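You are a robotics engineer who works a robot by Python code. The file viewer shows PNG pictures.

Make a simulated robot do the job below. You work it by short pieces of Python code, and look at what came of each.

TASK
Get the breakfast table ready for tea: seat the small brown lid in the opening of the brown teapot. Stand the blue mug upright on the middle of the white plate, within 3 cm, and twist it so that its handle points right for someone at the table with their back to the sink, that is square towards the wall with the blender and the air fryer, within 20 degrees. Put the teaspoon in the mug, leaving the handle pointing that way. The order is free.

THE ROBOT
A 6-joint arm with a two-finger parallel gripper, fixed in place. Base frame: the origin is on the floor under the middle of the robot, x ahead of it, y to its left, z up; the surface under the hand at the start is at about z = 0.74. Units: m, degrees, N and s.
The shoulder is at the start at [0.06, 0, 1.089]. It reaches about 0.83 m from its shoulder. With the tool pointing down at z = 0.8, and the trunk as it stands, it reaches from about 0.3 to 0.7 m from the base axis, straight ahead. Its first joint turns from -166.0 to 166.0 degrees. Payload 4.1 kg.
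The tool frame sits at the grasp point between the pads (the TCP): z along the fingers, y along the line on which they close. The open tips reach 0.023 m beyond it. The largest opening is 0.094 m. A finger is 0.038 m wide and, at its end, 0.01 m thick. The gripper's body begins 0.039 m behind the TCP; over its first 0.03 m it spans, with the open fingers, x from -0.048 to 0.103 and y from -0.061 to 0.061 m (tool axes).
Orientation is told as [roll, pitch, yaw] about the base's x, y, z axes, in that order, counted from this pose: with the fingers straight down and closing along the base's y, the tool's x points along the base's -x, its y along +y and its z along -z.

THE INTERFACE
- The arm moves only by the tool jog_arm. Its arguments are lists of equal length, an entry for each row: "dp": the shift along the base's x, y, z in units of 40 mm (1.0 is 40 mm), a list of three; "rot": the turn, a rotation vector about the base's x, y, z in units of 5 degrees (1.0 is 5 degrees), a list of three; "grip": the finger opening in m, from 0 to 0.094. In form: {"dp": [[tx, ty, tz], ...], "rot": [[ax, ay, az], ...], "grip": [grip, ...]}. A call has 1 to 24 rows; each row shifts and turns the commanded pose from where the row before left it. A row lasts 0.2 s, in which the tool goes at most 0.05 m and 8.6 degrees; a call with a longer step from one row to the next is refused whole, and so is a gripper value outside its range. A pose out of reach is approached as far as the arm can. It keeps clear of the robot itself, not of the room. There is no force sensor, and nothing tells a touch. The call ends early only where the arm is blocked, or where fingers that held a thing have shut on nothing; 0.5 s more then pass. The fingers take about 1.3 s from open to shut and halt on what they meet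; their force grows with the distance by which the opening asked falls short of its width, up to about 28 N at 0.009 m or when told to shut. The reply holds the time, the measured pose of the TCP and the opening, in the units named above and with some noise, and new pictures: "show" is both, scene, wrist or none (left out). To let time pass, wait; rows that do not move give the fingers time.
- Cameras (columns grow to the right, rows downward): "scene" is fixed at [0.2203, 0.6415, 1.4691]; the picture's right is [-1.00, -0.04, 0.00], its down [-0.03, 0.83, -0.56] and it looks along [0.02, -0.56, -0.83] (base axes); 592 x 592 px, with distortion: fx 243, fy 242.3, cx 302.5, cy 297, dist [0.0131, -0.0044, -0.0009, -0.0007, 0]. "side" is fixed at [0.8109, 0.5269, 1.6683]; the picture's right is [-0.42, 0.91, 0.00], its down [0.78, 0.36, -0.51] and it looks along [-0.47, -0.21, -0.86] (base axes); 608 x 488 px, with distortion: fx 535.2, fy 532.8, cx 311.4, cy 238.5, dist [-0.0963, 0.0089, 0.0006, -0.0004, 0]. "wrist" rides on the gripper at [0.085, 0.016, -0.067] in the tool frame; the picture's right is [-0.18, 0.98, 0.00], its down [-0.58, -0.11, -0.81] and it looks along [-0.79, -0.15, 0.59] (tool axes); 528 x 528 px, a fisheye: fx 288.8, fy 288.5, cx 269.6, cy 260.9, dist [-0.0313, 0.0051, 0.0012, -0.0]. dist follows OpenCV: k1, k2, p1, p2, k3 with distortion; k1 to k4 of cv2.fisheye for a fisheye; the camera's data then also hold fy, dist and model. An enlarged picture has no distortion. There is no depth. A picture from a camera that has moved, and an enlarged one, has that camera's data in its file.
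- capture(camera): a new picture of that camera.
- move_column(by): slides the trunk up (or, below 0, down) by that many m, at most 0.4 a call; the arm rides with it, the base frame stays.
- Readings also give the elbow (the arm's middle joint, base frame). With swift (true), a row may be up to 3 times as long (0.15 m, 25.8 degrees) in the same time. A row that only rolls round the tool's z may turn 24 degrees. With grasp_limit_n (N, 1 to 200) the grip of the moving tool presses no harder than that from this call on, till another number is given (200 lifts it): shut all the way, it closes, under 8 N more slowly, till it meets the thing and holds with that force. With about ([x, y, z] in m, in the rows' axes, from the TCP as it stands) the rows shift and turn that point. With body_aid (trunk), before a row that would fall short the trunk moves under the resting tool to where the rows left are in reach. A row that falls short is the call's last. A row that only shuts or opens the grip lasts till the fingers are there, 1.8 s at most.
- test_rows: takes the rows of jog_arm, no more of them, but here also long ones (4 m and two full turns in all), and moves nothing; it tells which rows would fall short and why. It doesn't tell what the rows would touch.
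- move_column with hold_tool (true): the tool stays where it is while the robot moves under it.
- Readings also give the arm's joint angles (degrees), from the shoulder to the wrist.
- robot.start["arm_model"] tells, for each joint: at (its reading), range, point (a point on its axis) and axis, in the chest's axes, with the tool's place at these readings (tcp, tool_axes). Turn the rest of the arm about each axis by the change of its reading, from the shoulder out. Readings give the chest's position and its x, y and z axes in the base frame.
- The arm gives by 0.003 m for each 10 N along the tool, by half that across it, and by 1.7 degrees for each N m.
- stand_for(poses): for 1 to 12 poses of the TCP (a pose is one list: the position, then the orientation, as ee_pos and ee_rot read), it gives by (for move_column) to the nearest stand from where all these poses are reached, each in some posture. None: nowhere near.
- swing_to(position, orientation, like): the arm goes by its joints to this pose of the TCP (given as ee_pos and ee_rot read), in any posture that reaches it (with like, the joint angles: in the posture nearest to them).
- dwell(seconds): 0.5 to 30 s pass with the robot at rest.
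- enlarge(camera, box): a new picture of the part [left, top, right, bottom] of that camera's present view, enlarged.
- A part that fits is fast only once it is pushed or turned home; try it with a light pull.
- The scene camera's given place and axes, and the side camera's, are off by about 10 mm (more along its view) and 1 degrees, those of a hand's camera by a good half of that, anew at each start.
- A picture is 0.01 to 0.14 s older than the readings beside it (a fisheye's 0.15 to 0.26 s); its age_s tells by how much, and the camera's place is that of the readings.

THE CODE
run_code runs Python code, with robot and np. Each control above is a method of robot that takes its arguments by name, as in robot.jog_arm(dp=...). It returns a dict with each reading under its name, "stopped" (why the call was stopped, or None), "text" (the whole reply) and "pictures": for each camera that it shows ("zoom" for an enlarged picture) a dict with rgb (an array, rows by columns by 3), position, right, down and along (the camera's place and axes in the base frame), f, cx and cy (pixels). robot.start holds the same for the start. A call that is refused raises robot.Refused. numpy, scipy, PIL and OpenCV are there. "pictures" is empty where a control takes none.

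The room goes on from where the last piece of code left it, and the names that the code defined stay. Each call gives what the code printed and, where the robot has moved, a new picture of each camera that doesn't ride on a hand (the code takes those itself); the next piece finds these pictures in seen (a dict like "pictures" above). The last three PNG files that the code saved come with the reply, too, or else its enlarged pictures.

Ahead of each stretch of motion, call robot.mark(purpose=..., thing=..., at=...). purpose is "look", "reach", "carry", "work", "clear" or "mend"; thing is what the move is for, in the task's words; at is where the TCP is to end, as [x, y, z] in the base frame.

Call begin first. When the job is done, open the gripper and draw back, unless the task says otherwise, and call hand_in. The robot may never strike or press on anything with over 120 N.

Request:
begin()

```text
The code runs in /workdir/runs/start0.
time: 0.0
ee_pos: [0.4331, 0.1327, 1.1333]
ee_rot: [-0.1, 0.0, 0.0]
finger_gap: 0.0939
joint angles: [-19.8, 5.9, 0.0, 104.9, 0.0, 69.2, 19.8]
elbow: [0.126, 0.0237, 1.3952]
trunk travel left (down, up): [-0.519, 0.071]
chest position: [0.001, -0.0001, 1.0893]
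chest axes: [[1.0, 0.0, 0.0], [0.0, 1.0, -0.0001], [0.0, 0.0001, 1.0]]
at 0 s; pictures: scene, side
```

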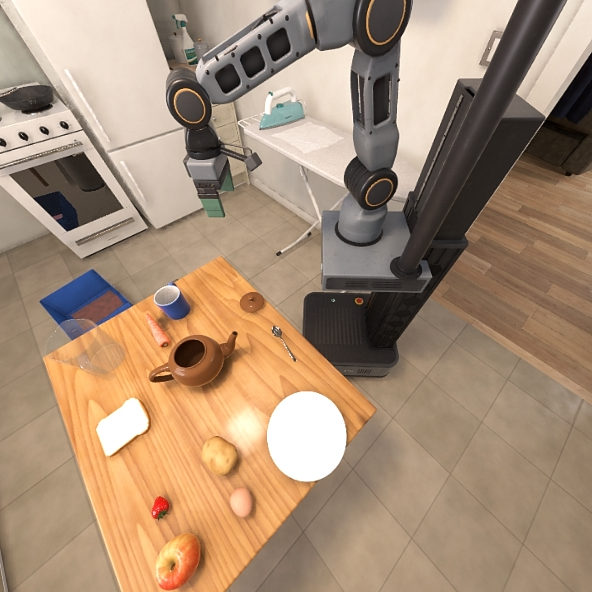

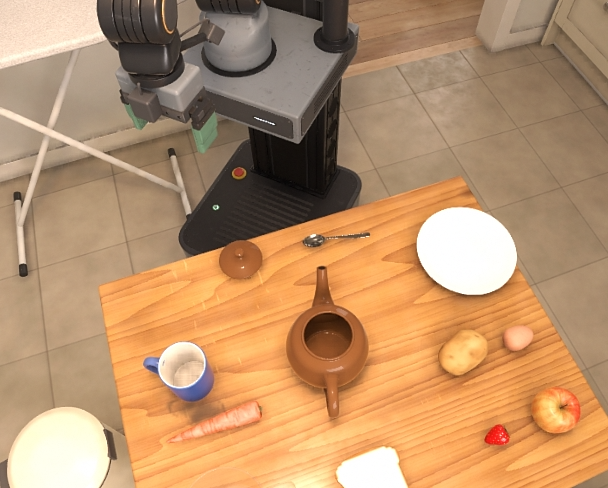

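```python
print(robot.start.keys())
print(robot.start['text'])
print(robot.start['arm_model'])
for k,v in robot.start['pictures'].items():
    print(k,{a:b for a,b in v.items() if a!='rgb'})
from PIL import Image
w=robot.capture(camera='wrist')
print(w['text'])
print({a:b for a,b in w['pictures']['wrist'].items() if a!='rgb'})
Image.fromarray(w['pictures']['wrist']['rgb']).resize((1056,1056),Image.LANCZOS).save('w0.png')
Image.fromarray(robot.start['pictures']['scene']['rgb']).resize((1184,1184),Image.LANCZOS).save('s0.png')
Image.fromarray(robot.start['pictures']['side']['rgb']).resize((1216,976),Image.LANCZOS).save('d0.png')
```

```text
dict_keys(['stopped', 'text', 'time', 'ee_pos', 'ee_rot', 'finger_gap', 'joint angles', 'elbow', 'trunk travel left (down, up)', 'chest position', 'chest axes', 'pictures', 'arm_model'])
time: 0.0
ee_pos: [0.4331, 0.1327, 1.1333]
ee_rot: [-0.1, 0.0, 0.0]
finger_gap: 0.0939
joint angles: [-19.8, 5.9, 0.0, 104.9, 0.0, 69.2, 19.8]
elbow: [0.126, 0.0237, 1.3952]
trunk travel left (down, up): [-0.519, 0.071]
chest position: [0.001, -0.0001, 1.0893]
chest axes: [[1.0, 0.0, 0.0], [0.0, 1.0, -0.0001], [0.0, 0.0001, 1.0]]
{'at': [-19.82, 5.92, 0.0, 104.88, 0.0, 69.2, 19.82], 'range': [[-164.0, 164.0], [-84.0, 118.0], [0.0, 0.0], [2.0, 147.0], [-164.0, 164.0], [-115.0, 115.0], [-172.0, 172.0]], 'point': [[0.06, -0.0001, -0.1608], [0.06, -0.0001, 0.0001], [0.0691, 0.0032, 0.0932], [0.1242, 0.023, 0.3068], [0.2311, 0.0615, 0.3024], [0.4326, 0.1341, 0.2211], [0.4326, 0.1341, 0.1511]], 'axis': [[0.0, 0.0001, -1.0], [-0.339, 0.9408, 0.0001], [0.0, 0.0, 0.0], [-0.339, 0.9408, 0.0001], [0.8794, 0.3169, -0.3552], [-0.339, 0.9408, 0.0001], [0.0, 0.0001, -1.0]], 'slides': [False, False, False, False, False, False, False], 'tcp': [0.4326, 0.1341, 0.0441],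 'tool_axes': [[-1.0, 0.0, 0.0], [0.0, 1.0, 0.0001], [0.0, 0.0001, -1.0]]}
scene {'position': array([0.2203, 0.6415, 1.4691]), 'right': array([-0.9991, -0.0417,  0.    ]), 'down': array([-0.0345,  0.8268, -0.5615]), 'along': array([ 0.0234, -0.561 , -0.8275]), 'f': 243.0, 'cx': 302.5, 'cy': 297.0, 'fy': 242.3, 'dist': array([ 0.0131, -0.0044, -0.0009, -0.0007,  0.    ]), 'model': 'radial', 'age_s': 0.037}
wrist {'position': array([0.3472, 0.1488, 1.1994]), 'right': array([ 0.1853,  0.9827, -0.0011]), 'down': array([ 0.5808, -0.1086,  0.8068]), 'along': array([ 0.7927, -0.1502, -0.5909]), 'f': 288.8, 'cx': 269.6, 'cy': 260.9, 'fy': 288.5, 'dist': array([-0.0313,  0.0051,  0.0012, -0.    ]), 'model': 'fisheye', 'age_s': 0.227}
side {'position': array([0.8109, 0.5269, 1.6683]), 'right': array([-0.4175,  0.9087,  0.    ]), 'down': array([ 0.7805,  0.3586, -0.5121]), 'along': array([-0.4653, -0.2138, -0.8589]), 'f': 535.2, 'cx': 311.4, 'cy': 238.5, 'fy': 532.8, 'dist': array([-0.0963,  0.0089,  0.0006, -0.0004,  0.    ]), 'model': 'radial', 'age_s': 0.022}
taken
{'position': array([0.3472, 0.1488, 1.1994]), 'right': array([ 0.1853,  0.9827, -0.0011]), 'down': array([ 0.5808, -0.1086,  0.8068]), 'along': array([ 0.7927, -0.1502, -0.5909]), 'f': 288.8, 'cx': 269.6, 'cy': 260.9, 'fy': 288.5, 'dist': array([-0.0313,  0.0051,  0.0012, -0.    ]), 'model': 'fisheye', 'age_s': 0.227}
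at 0 s; pictures: w0.png, s0.png, d0.png
```

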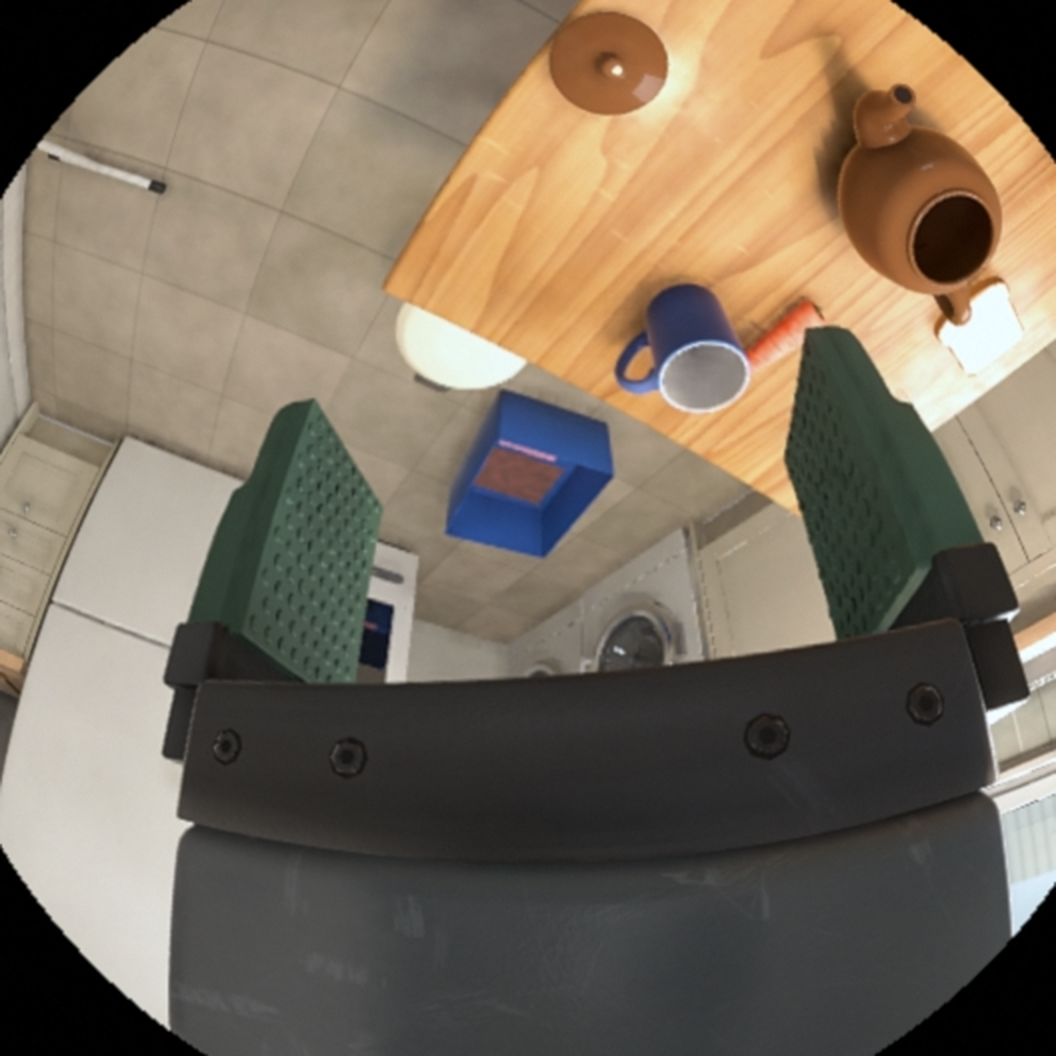

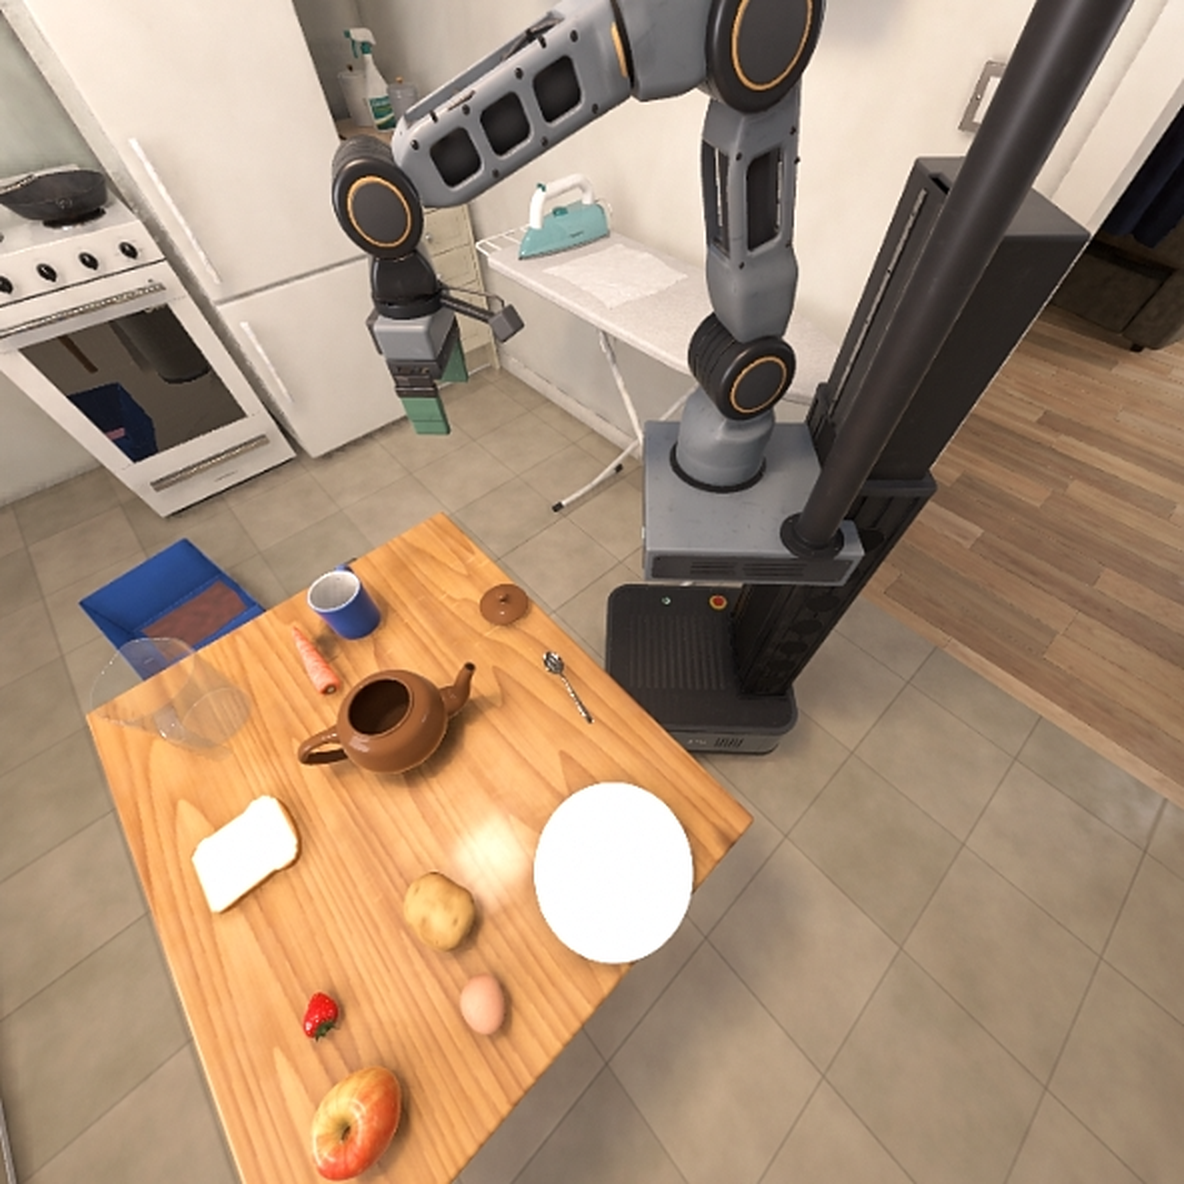

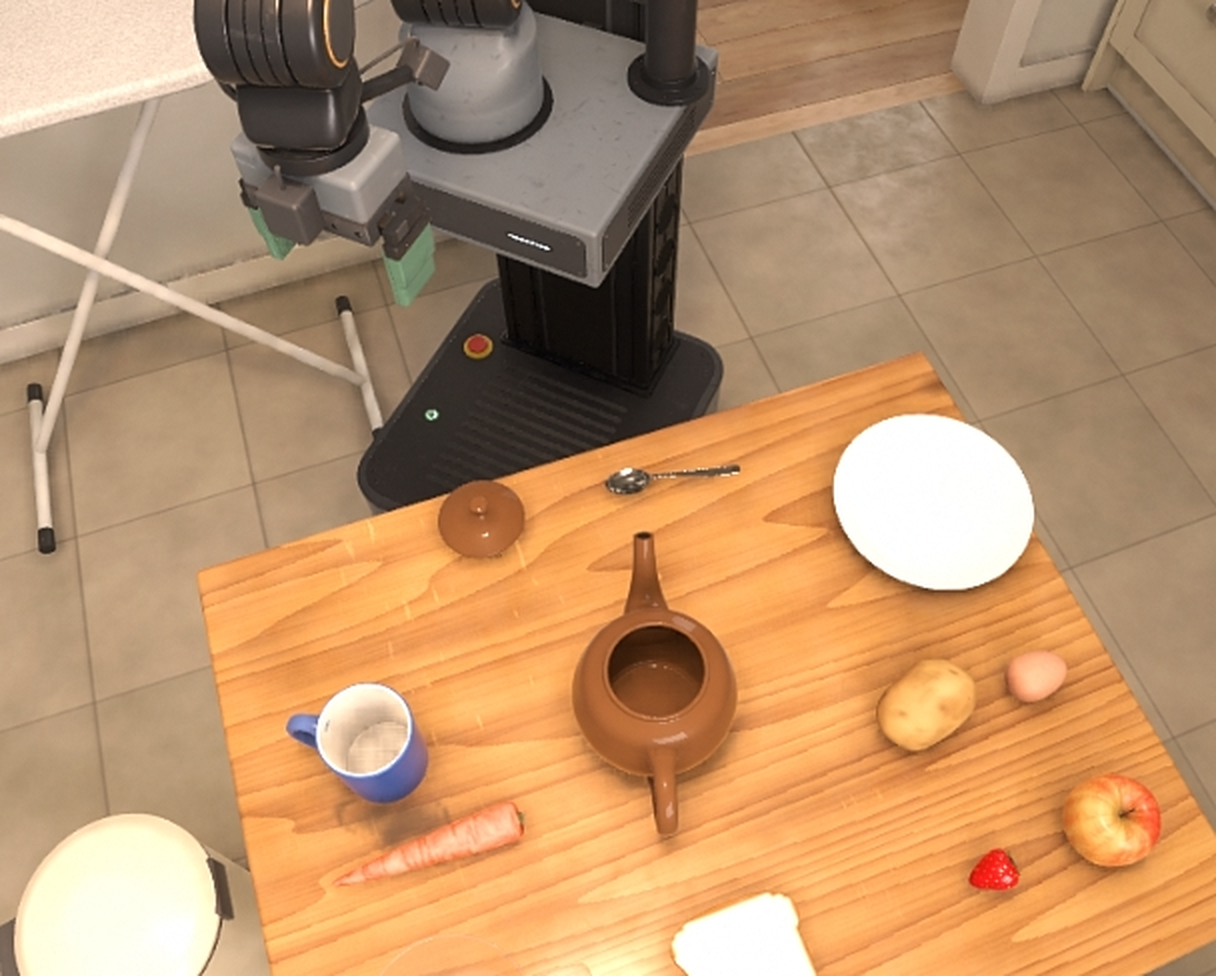

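```python
import cv2
from scipy.spatial.transform import Rotation as Rot
def camR(c): return np.stack([c['right'],c['down'],c['along']],1)
def K(c): return np.array([[c['f'],0,c['cx']],[0,c.get('fy',c['f']),c['cy']],[0,0,1.]])
def rays(c,uv):
    uv=np.array(uv,float).reshape(-1,1,2)
    m=c.get('model')
    if m=='fisheye':
        x=(uv[:,0,0]-c['cx'])/c['f']; y=(uv[:,0,1]-c['cy'])/c['fy']
        td=np.hypot(x,y); t=td.copy(); k=c['dist']
        for i in range(20):
            t=td/(1+k[0]*t**2+k[1]*t**4+k[2]*t**6+k[3]*t**8)
        s=np.sin(t)/np.maximum(td,1e-9)
        d=np.stack([x*s,y*s,np.cos(t)],1)
    else:
        dist=np.array(c['dist']) if m else np.zeros(5)
        p=cv2.undistortPointsIter(uv,K(c),dist,None,None,(3,100,1e-9))[:,0]
        d=np.c_[p,np.ones(len(p))]
    d=d@camR(c).T
    return d/np.linalg.norm(d,axis=1,keepdims=True)
def proj(c,P):
    P=np.array(P,float).reshape(-1,3)
    q=(P-c['position'])@camR(c)
    m=c.get('model')
    if m=='fisheye':
        r=np.hypot(q[:,0],q[:,1]); t=np.arctan2(r,q[:,2]);k=c['dist']
        td=t*(1+k[0]*t**2+k[1]*t**4+k[2]*t**6+k[3]*t**8)
        return np.c_[c['cx']+c['f']*td*q[:,0]/np.maximum(r,1e-9),c['cy']+c['fy']*td*q[:,1]/np.maximum(r,1e-9)]
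    dist=np.array(c['dist']) if m else np.zeros(5)
    return cv2.projectPoints(q,np.zeros(3),np.zeros(3),K(c),dist)[0][:,0]
def onz(c,uv,z):
    d=rays(c,uv); t=(z-c['position'][2])/d[:,2]
    return c['position']+d*t[:,None]
def tri(obs):
    A=np.zeros((3,3));b=np.zeros(3);L=[]
    for c,uv in obs:
        d=rays(c,uv)[0];M=np.eye(3)-np.outer(d,d);A+=M;b+=M@c['position'];L.append((M,c['position']))
    p=np.linalg.solve(A,b)
    return p,[float(np.linalg.norm(M@(p-o))) for M,o in L]
np.set_printoptions(precision=4,suppress=True)
S0=robot.start['pictures']['scene'];D0=robot.start['pictures']['side'];W0=w['pictures']['wrist']
def zoom(cam,box,name=None):
    r=robot.enlarge(camera=cam,box=box); z=r['pictures']['zoom']
    if name: Image.fromarray(z['rgb']).save(name)
    return z
z1=zoom('wrist',[400,200,528,500],'a.png')
z2=zoom('wrist',[0,150,130,400],'b.png')
z3=zoom('scene',[140,0,260,120],'c.png')
print({a:b for a,b in z1.items() if a!='rgb'},z1['rgb'].shape)
print(onz(S0,[[221,256],[376,410],[43,357]],.74))
print(onz(D0,[[99,286],[460,176]],.74))
print(onz(W0,[[192,144]],.74))
```

```text
{'position': array([0.3472, 0.1488, 1.1994]), 'right': array([ 0.1853,  0.9827, -0.0011]), 'down': array([ 0.5808, -0.1086,  0.8068]), 'along': array([ 0.7927, -0.1502, -0.5909]), 'f': 214.7, 'cx': 67.4, 'cy': 67.4, 'age_s': 0.227} (528, 528, 3)
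[[ 0.5818 -0.0415  0.74  ]
 [ 0.0232  0.5152  0.74  ]
 [ 1.0282  0.4048  0.74  ]]
[[ 0.5788 -0.0347  0.74  ]
 [ 0.0262  0.525   0.74  ]]
[[ 0.5796 -0.0407  0.74  ]]
at 0 s; pictures: a.png, b.png, c.png
```

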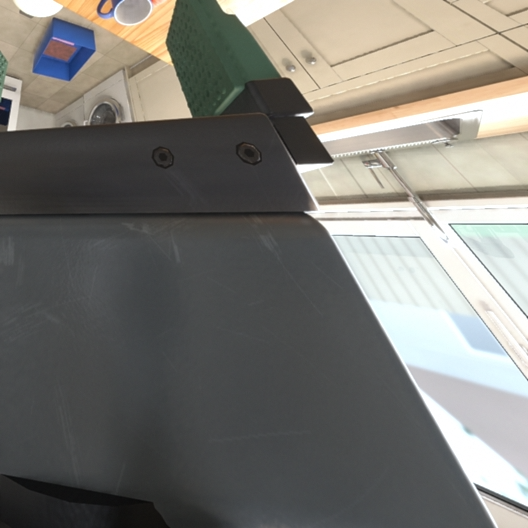

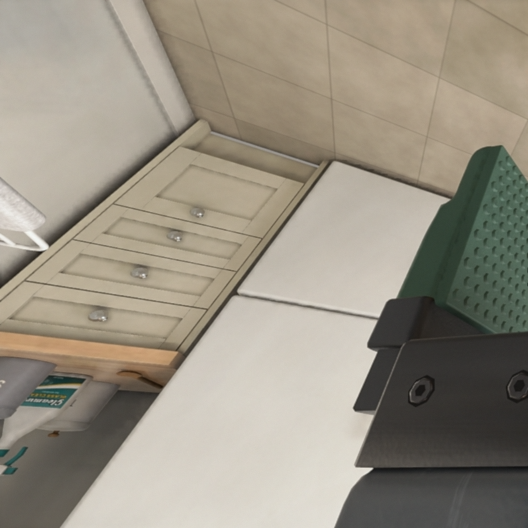

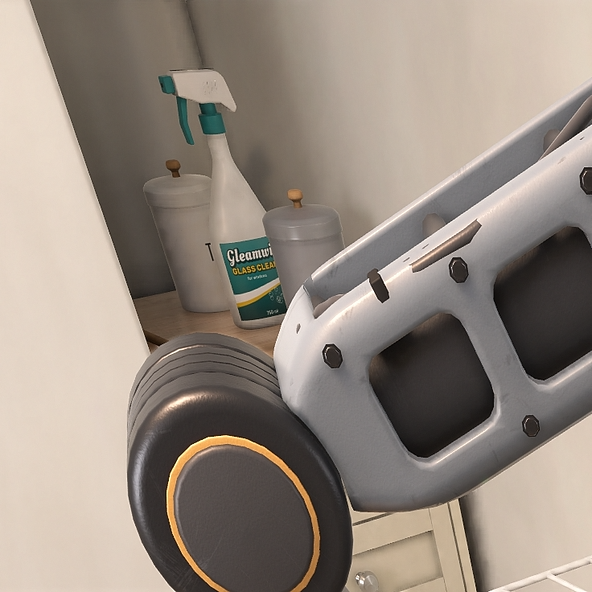

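```python
mS=zoom('scene',[142,268,202,328],'a.png')
mD=zoom('side',[130,320,230,420],'b.png')
mW=zoom('wrist',[295,130,385,220],'c.png')
for z in (mS,mD,mW): print({a:b for a,b in z.items() if a!='rgb'},z['rgb'].shape)
# room directions from the floor
for nm,c,pts in [('threshold',D0,[[346,79],[478,45]]),('cab',D0,[[556,45],[607,98]]),('tile',D0,[[397,67],[475,182]]),('tile2',D0,[[449,148],[600,104]])]:
    p=onz(c,pts,0.0); d=p[1]-p[0]; print(nm,p,np.degrees(np.arctan2(d[1],d[0])))
print(rays(z1,[[400,140]]))
```

```text
{'position': array([0.2203, 0.6415, 1.4691]), 'right': array([-0.9991, -0.0417,  0.    ]), 'down': array([-0.0345,  0.8268, -0.5615]), 'along': array([ 0.0234, -0.561 , -0.8275]), 'f': 2398.2, 'cx': 1577.2, 'cy': 285.4, 'age_s': 0.037} (592, 592, 3)
{'position': array([0.8109, 0.5269, 1.6683]), 'right': array([-0.4175,  0.9087,  0.    ]), 'down': array([ 0.7805,  0.3586, -0.5121]), 'along': array([-0.4653, -0.2138, -0.8589]), 'f': 2498.7, 'cx': 927.6, 'cy': -383.9, 'age_s': 0.022} (486, 608, 3)
{'position': array([0.3472, 0.1488, 1.1994]), 'right': array([ 0.1853,  0.9827, -0.0011]), 'down': array([ 0.5808, -0.1086,  0.8068]), 'along': array([ 0.7927, -0.1502, -0.5909]), 'f': 1379.7, 'cx': -116.9, 'cy': 725.4, 'age_s': 0.227} (528, 528, 3)
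threshold [[-0.9153 -0.0959  0.    ]
 [-1.4073  0.3834 -0.    ]] 135.75100052820764
cab [[-1.586   0.7314  0.    ]
 [-1.3243  1.0142  0.    ]] 47.234614725485834
tile [[-1.0884  0.0845  0.    ]
 [-0.596   0.5861  0.    ]] 45.52986939407009
tile2 [[-0.7202  0.4417  0.    ]
 [-1.2694  0.9891  0.    ]] 135.09344006189815
[[ 0.6808  0.7124 -0.1706]]
at 0 s; pictures: a.png, b.png, c.png
```

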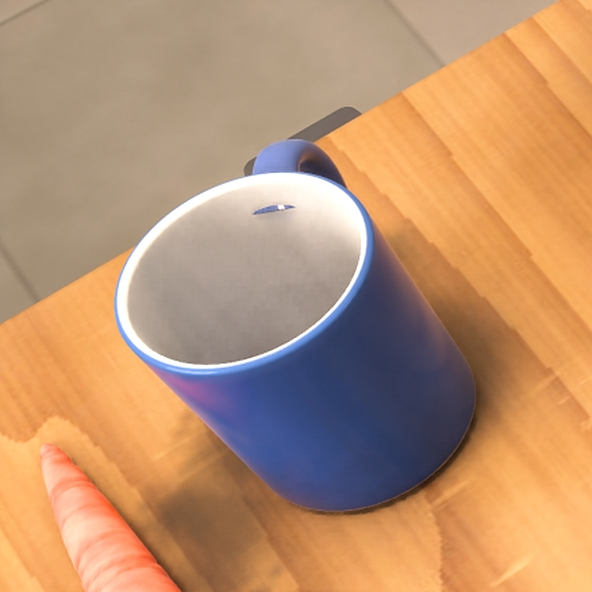

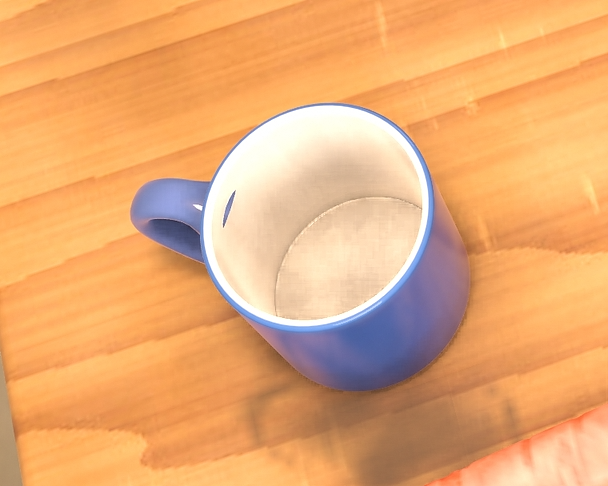

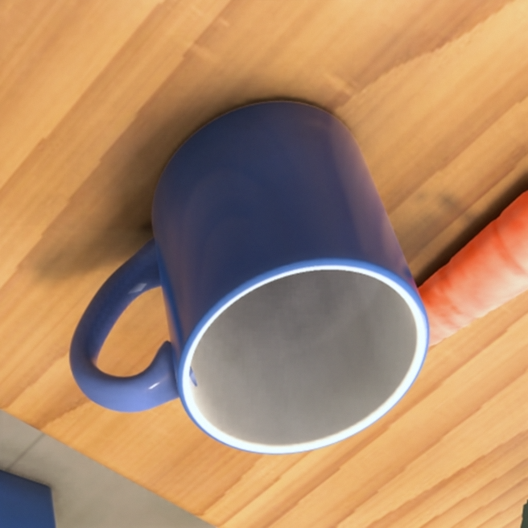

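```python
lS=zoom('scene',[227,277,277,327],'a.png')
lD=zoom('side',[201,220,281,300],'b.png')
lW=zoom('wrist',[265,0,345,80],'c.png')
for z in (lS,lD,lW): print({a:b for a,b in z.items() if a!='rgb'},z['rgb'].shape)
```

```text
{'position': array([0.2203, 0.6415, 1.4691]), 'right': array([-0.9991, -0.0417,  0.    ]), 'down': array([-0.0345,  0.8268, -0.5615]), 'along': array([ 0.0234, -0.561 , -0.8275]), 'f': 2869.9, 'cx': 891.3, 'cy': 236.7, 'age_s': 0.037} (592, 592, 3)
{'position': array([0.8109, 0.5269, 1.6683]), 'right': array([-0.4175,  0.9087,  0.    ]), 'down': array([ 0.7805,  0.3586, -0.5121]), 'along': array([-0.4653, -0.2138, -0.8589]), 'f': 3225.8, 'cx': 729.8, 'cy': 112.4, 'age_s': 0.022} (486, 608, 3)
{'position': array([0.3472, 0.1488, 1.1994]), 'right': array([ 0.1853,  0.9827, -0.0011]), 'down': array([ 0.5808, -0.1086,  0.8068]), 'along': array([ 0.7927, -0.1502, -0.5909]), 'f': 814.2, 'cx': 110.6, 'cy': 1127.3, 'age_s': 0.227} (528, 528, 3)
at 0 s; pictures: a.png, b.png, c.png
```

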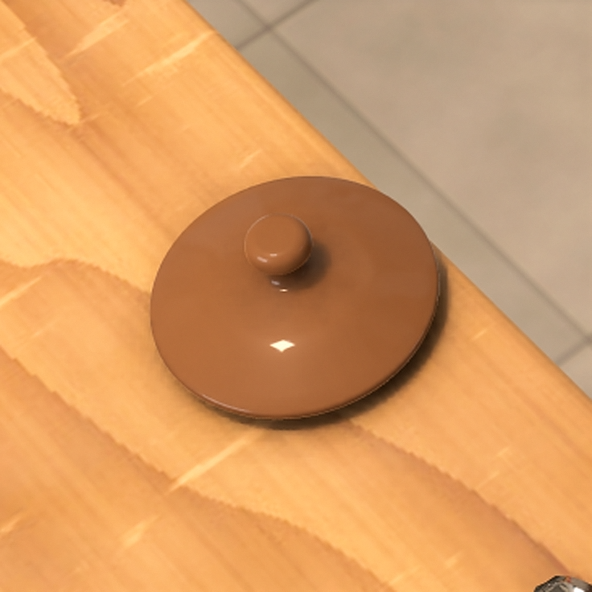

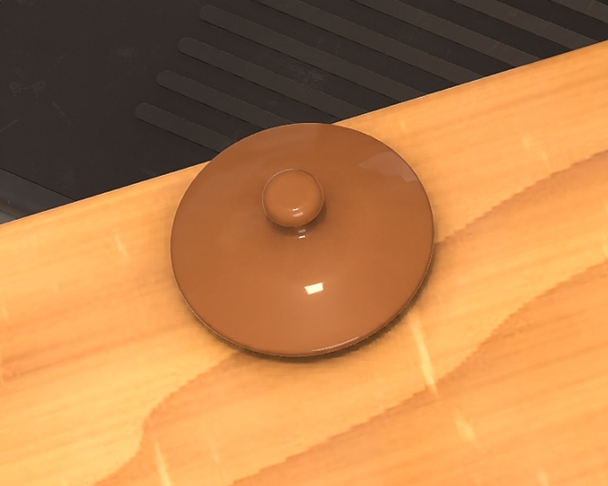

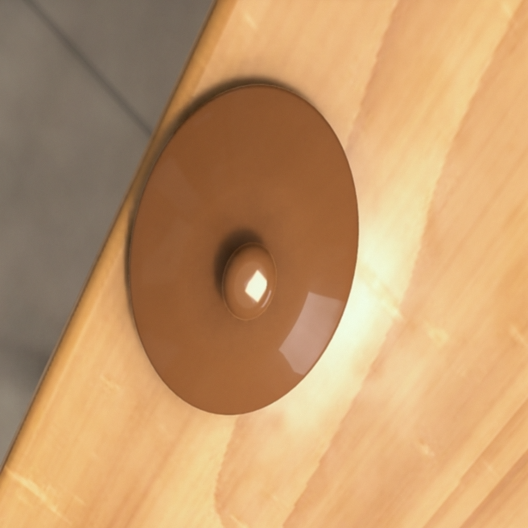

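```python
tS=zoom('scene',[143,310,243,410],'a.png')
tD=zoom('side',[248,260,408,420],'b.png')
tW=zoom('wrist',[395,35,525,165],'c.png')
for z in (tS,tD,tW): print({a:b for a,b in z.items() if a!='rgb'},z['rgb'].shape)
```

```text
{'position': array([0.2203, 0.6415, 1.4691]), 'right': array([-0.9991, -0.0417,  0.    ]), 'down': array([-0.0345,  0.8268, -0.5615]), 'along': array([ 0.0234, -0.561 , -0.8275]), 'f': 1438.5, 'cx': 940.4, 'cy': -77.5, 'age_s': 0.037} (592, 592, 3)
{'position': array([0.8109, 0.5269, 1.6683]), 'right': array([-0.4175,  0.9087,  0.    ]), 'down': array([ 0.7805,  0.3586, -0.5121]), 'along': array([-0.4653, -0.2138, -0.8589]), 'f': 1594.7, 'cx': 253.4, 'cy': -64.6, 'age_s': 0.022} (486, 608, 3)
{'position': array([0.3472, 0.1488, 1.1994]), 'right': array([ 0.1853,  0.9827, -0.0011]), 'down': array([ 0.5808, -0.1086,  0.8068]), 'along': array([ 0.7927, -0.1502, -0.5909]), 'f': 298.3, 'cx': -111.9, 'cy': 639.5, 'age_s': 0.227} (528, 528, 3)
at 0 s; pictures: a.png, b.png, c.png
```

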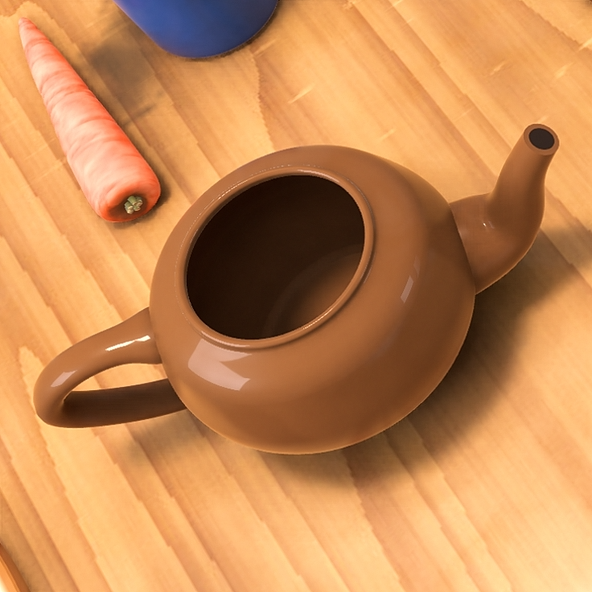

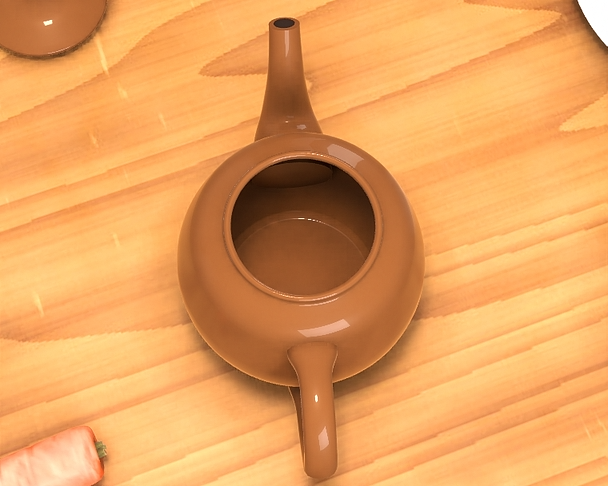

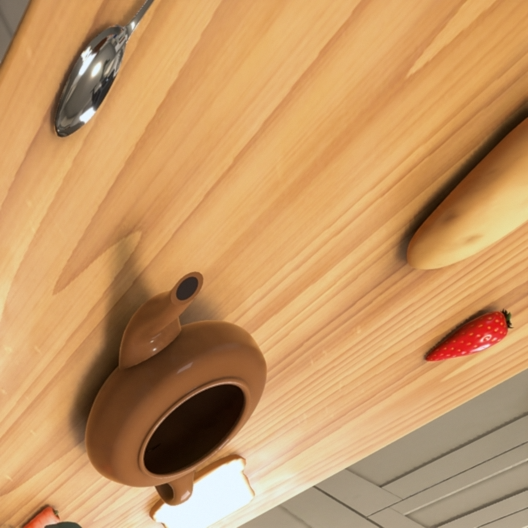

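```python
sS=zoom('scene',[255,313,315,373],'a.png')
sD=zoom('side',[292,193,382,283],'b.png')
pD=zoom('side',[402,186,532,316],'c.png')
pS=zoom('scene',[252,381,362,491])
for z in (sS,sD,pD): print({a:b for a,b in z.items() if a!='rgb'},z['rgb'].shape)
```

```text
{'position': array([0.2203, 0.6415, 1.4691]), 'right': array([-0.9991, -0.0417,  0.    ]), 'down': array([-0.0345,  0.8268, -0.5615]), 'along': array([ 0.0234, -0.561 , -0.8275]), 'f': 2391.6, 'cx': 468.2, 'cy': -157.8, 'age_s': 0.037} (592, 592, 3)
{'position': array([0.8109, 0.5269, 1.6683]), 'right': array([-0.4175,  0.9087,  0.    ]), 'down': array([ 0.7805,  0.3586, -0.5121]), 'along': array([-0.4653, -0.2138, -0.8589]), 'f': 2873.3, 'cx': 166.1, 'cy': 245.9, 'age_s': 0.022} (486, 608, 3)
{'position': array([0.8109, 0.5269, 1.6683]), 'right': array([-0.4175,  0.9087,  0.    ]), 'down': array([ 0.7805,  0.3586, -0.5121]), 'along': array([-0.4653, -0.2138, -0.8589]), 'f': 1955.9, 'cx': -273.1, 'cy': 196.5, 'age_s': 0.022} (486, 608, 3)
at 0 s; pictures: a.png, b.png, c.png
```

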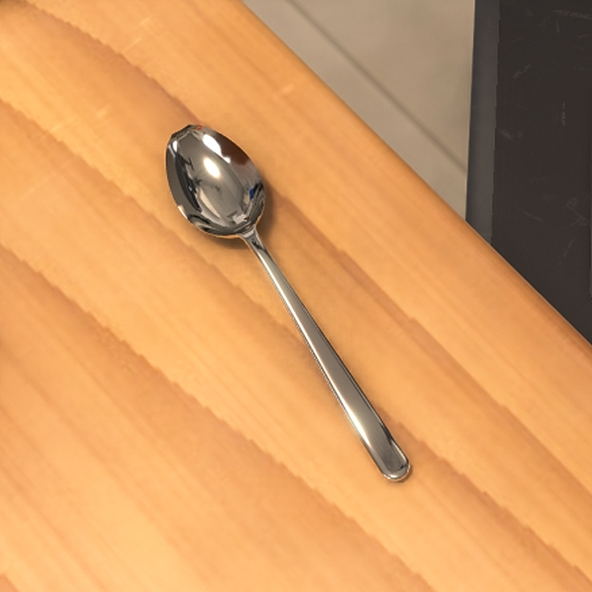

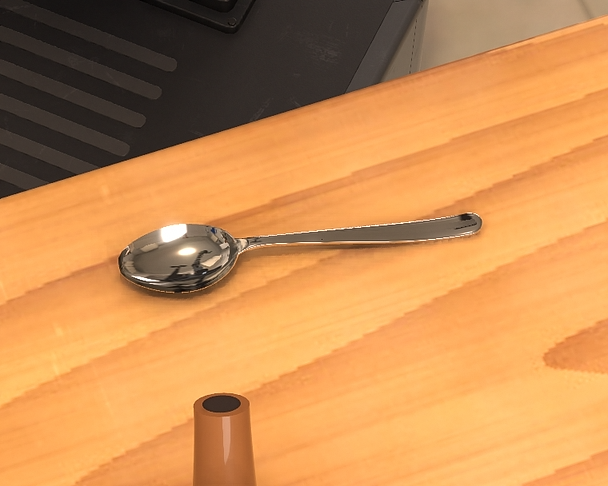

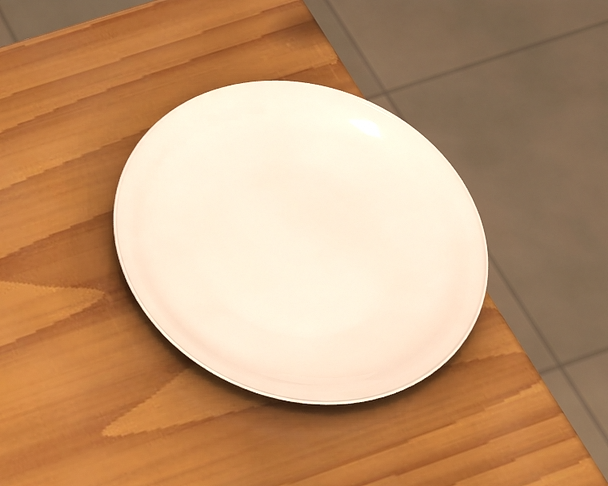

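```python
gS=zoom('scene',[180,155,250,225],'a.png')
gD=zoom('side',[110,60,230,160],'b.png')
gW=zoom('wrist',[100,130,460,360],'c.png')
for z in (gS,gD,gW): print({a:b for a,b in z.items() if a!='rgb'},z['rgb'].shape)
tcp=np.array(robot.start['ee_pos'])
tips=np.array([tcp+[sx*0.019,sy*yy,-0.023] for sy in (1,-1) for yy in (0.047,0.057) for sx in (1,-1)])
for z in (gS,gD,gW): print(proj(z,tips))
print(tri([(tS,[541.5,138.5]),(tD,[284.5,23]),(tW,[187,288])]))
print(tri([(lS,[278,244.5]),(lD,[293,198]),(lW,[249.5,281.5])]))
```

```text
{'position': array([0.2203, 0.6415, 1.4691]), 'right': array([-0.9991, -0.0417,  0.    ]), 'down': array([-0.0345,  0.8268, -0.5615]), 'along': array([ 0.0234, -0.561 , -0.8275]), 'f': 2062.0, 'cx': 1033.7, 'cy': 1200.6, 'age_s': 0.037} (592, 592, 3)
{'position': array([0.8109, 0.5269, 1.6683]), 'right': array([-0.4175,  0.9087,  0.    ]), 'down': array([ 0.7805,  0.3586, -0.5121]), 'along': array([-0.4653, -0.2138, -0.8589]), 'f': 2484.1, 'cx': 972.9, 'cy': 854.0, 'age_s': 0.022} (486, 608, 3)
{'position': array([0.3472, 0.1488, 1.1994]), 'right': array([ 0.1853,  0.9827, -0.0011]), 'down': array([ 0.5808, -0.1086,  0.8068]), 'along': array([ 0.7927, -0.1502, -0.5909]), 'f': 326.3, 'cx': 242.4, 'cy': 290.9, 'age_s': 0.227} (528, 528, 3)
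[[253.8057 508.8095]
 [392.2364 512.535 ]
 [244.3866 532.5013]
 [384.2017 536.3024]
 [333.934  307.2641]
 [460.5769 310.3769]
 [341.6558 287.8416]
 [467.1618 290.8983]]
[[401.5612 444.3865]
 [468.6394 354.384 ]
 [431.2858 455.5686]
 [497.8448 365.0361]
 [130.5389 342.4305]
 [202.1592 257.1911]
 [102.5699 331.9088]
 [174.6393 247.1538]]
[[366.5427 255.286 ]
 [380.8132 173.3938]
 [392.7112 252.1404]
 [415.1163 168.0606]
 [147.0074 281.675 ]
 [102.1033 216.7258]
 [126.138  284.1836]
 [ 76.4234 220.7184]]
(array([0.4155, 0.3618, 0.8589]), [0.004715394206232889, 0.004534255346146352, 0.0033925280435413794])
(array([0.4145, 0.1887, 0.78  ]), [0.004046788027112131, 0.004669273344319652, 0.0029406053591835967])
at 0 s; pictures: a.png, b.png, c.png
```

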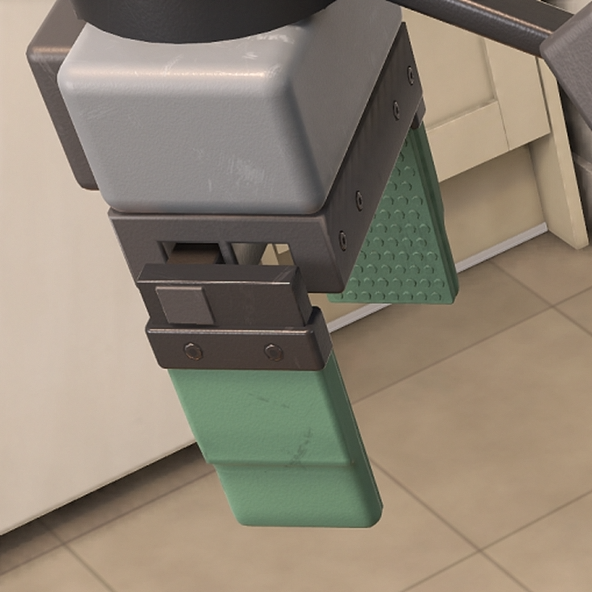

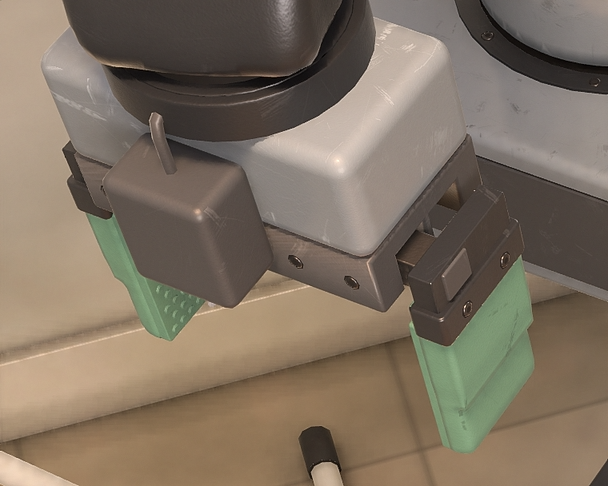

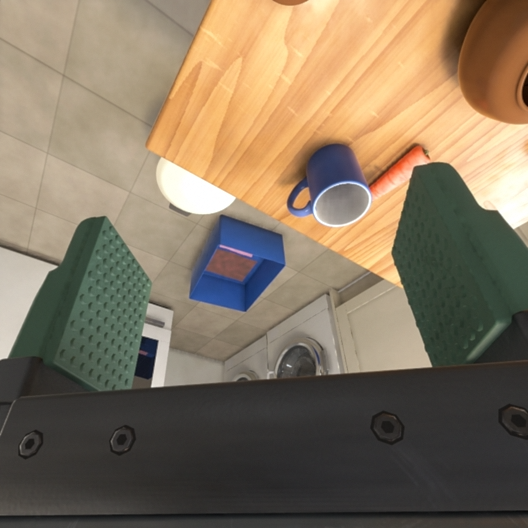

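```python
from scipy.ndimage import map_coordinates, gaussian_filter
from scipy.optimize import least_squares
from PIL import ImageDraw
def ell_pts(e,n=72):
    (cx,cy),(a,b),ang=e; t=np.linspace(0,2*np.pi,n,endpoint=False); an=np.radians(ang)
    Rm=np.array([[np.cos(an),-np.sin(an)],[np.sin(an),np.cos(an)]])
    p=np.c_[a/2*np.cos(t),b/2*np.sin(t)]@Rm.T+[cx,cy]
    nn=np.c_[np.cos(t)/a,np.sin(t)/b]@Rm.T; nn/=np.linalg.norm(nn,axis=1,keepdims=True)
    return p,nn
def refine_ell(z,pts,wgt=None,rng=4):
    im=z['rgb'].astype(float); im=gaussian_filter(im,(0.7,0.7,0))
    e=cv2.fitEllipse(np.array(pts,np.float32))
    for it,rg in enumerate((rng,2.5,1.5)):
        p,nn=ell_pts(e,180); s=np.arange(-rg,rg+.01,.25); out=[]
        for pp,n_ in zip(p,nn):
            q=pp+s[:,None]*n_
            if q.min()<1 or q[:,0].max()>im.shape[1]-2 or q[:,1].max()>im.shape[0]-2: continue
            v=np.stack([map_coordinates(im[...,k],[q[:,1],q[:,0]],order=1) for k in range(3)],1)
            g=np.gradient(v,axis=0)
            g=np.linalg.norm(g,axis=1) if wgt is None else g@np.array(wgt,float)
            g=gaussian_filter(g,2)
            out.append(q[g.argmax()])
        out=np.array(out,np.float32); keep=np.ones(len(out),bool)
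        for k in range(4):
            e=cv2.fitEllipse(out[keep]); pe,_=ell_pts(e,2000)
            d=np.min(np.linalg.norm(out[:,None]-pe[None],axis=2),1); keep=d<max(np.percentile(d,70),.6)
    return e,np.median(d)
def overlay(z,ptsets,sc=1):
    im=Image.fromarray(z['rgb']); im=im.resize((im.width*sc,im.height*sc),Image.LANCZOS); d=ImageDraw.Draw(im)
    for P,col in zip(ptsets,['lime','red','cyan','yellow','magenta','white']*3):
        for u,v in np.array(P).reshape(-1,2):
            u=(u+.5)*sc-.5;v=(v+.5)*sc-.5
            d.ellipse([u-1,v-1,u+1,v+1],fill=col)
    return im
def sheet(ims,name,cols=3):
    w_=max(i.width for i in ims);h_=max(i.height for i in ims);rows=(len(ims)+cols-1)//cols
    o=Image.new('RGB',(w_*min(cols,len(ims)),h_*rows))
    for k,i in enumerate(ims): o.paste(i,((k%cols)*w_,(k//cols)*h_))
    o.save(name)
tW2=zoom('wrist',[445,87,507,149])
E={}
E['mug']=[('S',mS,refine_ell(mS,[(117,300),(200,196),(280,173),(345,191),(367,240),(340,303),(270,352),(200,369),(140,347)],[-1,-.5,0])),
 ('D',mD,refine_ell(mD,[(204,235),(240,143),(330,106),(400,133),(429,205),(395,290),(305,326),(235,298)],[-1,-.5,0])),
 ('W',mW,refine_ell(mW,[(183,385),(225,310),(325,265),(400,284),(425,335),(385,407),(280,452),(205,430)],[-1,-.5,0]))]
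E['lid']=[('S',lS,refine_ell(lS,[(150,310),(200,215),(310,176),(400,205),(439,280),(395,375),(280,419),(185,388)])),
 ('D',lD,refine_ell(lD,[(171,243),(210,162),(310,123),(395,152),(434,230),(395,320),(295,357),(205,324)])),
 ('W',lW,refine_ell(lW,[(130,260),(165,150),(260,84),(330,125),(358,230),(325,350),(232,414),(155,360)]))]
E['pot']=[('S',tS,refine_ell(tS,[(187,280),(220,210),(300,175),(350,195),(364,238),(335,303),(250,339),(203,322)],[1,1,1])),
 ('D',tD,refine_ell(tD,[(231,228),(250,180),(302,159),(355,180),(375,228),(355,277),(305,296),(252,276)],[1,1,1]))]
pw=proj(tW2,tW['position']+rays(tW,[(144,462),(165,418),(200,392),(230,385),(245,400),(228,437),(190,467),(160,475)]))
E['pot'].append(('W',tW2,refine_ell(tW2,pw,[1,1,1],rng=6)))
pl=proj(pS,S0['position']+rays(S0,[(267,437),(278,404),(307,391),(335,404),(346,437),(335,468),(307,481),(278,468)]))
E['plate']=[('S',pS,refine_ell(pS,pl,[0,0,-1],rng=7)),('D',pD,refine_ell(pD,[(114,220),(160,120),(275,81),(420,135),(488,265),(450,360),(330,404),(180,350)],[0,0,-1]))]
ims=[]
for k,v in E.items():
    for n,z,(e,m) in v: print(k,n,e,m); ims.append(overlay(z,[ell_pts(e)[0]]))
sheet(ims[:6],'a.png');sheet(ims[6:],'b.png')
```

```text
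mug S ((241.6056671142578, 270.4022216796875), (175.298828125, 264.7911682128906), 63.71104049682617) 0.14926135005904898
mug D ((315.45062255859375, 215.42042541503906), (209.3997802734375, 236.05349731445312), 49.938541412353516) 0.09819316178213486
mug W ((303.6912536621094, 358.6929931640625), (176.439697265625, 251.4622802734375), 69.12237548828125) 0.18141042230540094
lid S ((294.1240539550781, 297.4393310546875), (238.68490600585938, 293.65020751953125), 73.11478424072266) 0.21462476355959698
lid D ((302.81640625, 242.70477294921875), (239.00299072265625, 268.4430847167969), 76.63247680664062) 0.2750498760589657
lid W ((244.16342163085938, 250.36288452148438), (224.45770263671875, 331.66961669921875), 10.21191692352295) 0.2455255546104564
pot S ((275.3359375, 256.9075012207031), (145.11900329589844, 194.89581298828125), 52.92415237426758) 0.14258927838451013
pot D ((302.5328063964844, 226.12229919433594), (136.27392578125, 144.82373046875), 93.34104919433594) 0.150341578712098
pot W ((222.0103759765625, 307.57135009765625), (162.95826721191406, 347.7198791503906), 49.39097595214844) 0.31942369466494924
plate S ((294.152099609375, 297.9862060546875), (425.7110900878906, 484.304443359375), 178.1168975830078) 0.2346556342472175
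plate D ((300.418212890625, 242.14772033691406), (313.2377624511719, 384.13775634765625), 112.06266021728516) 0.18442644426021015
at 0 s; pictures: a.png, b.png
```

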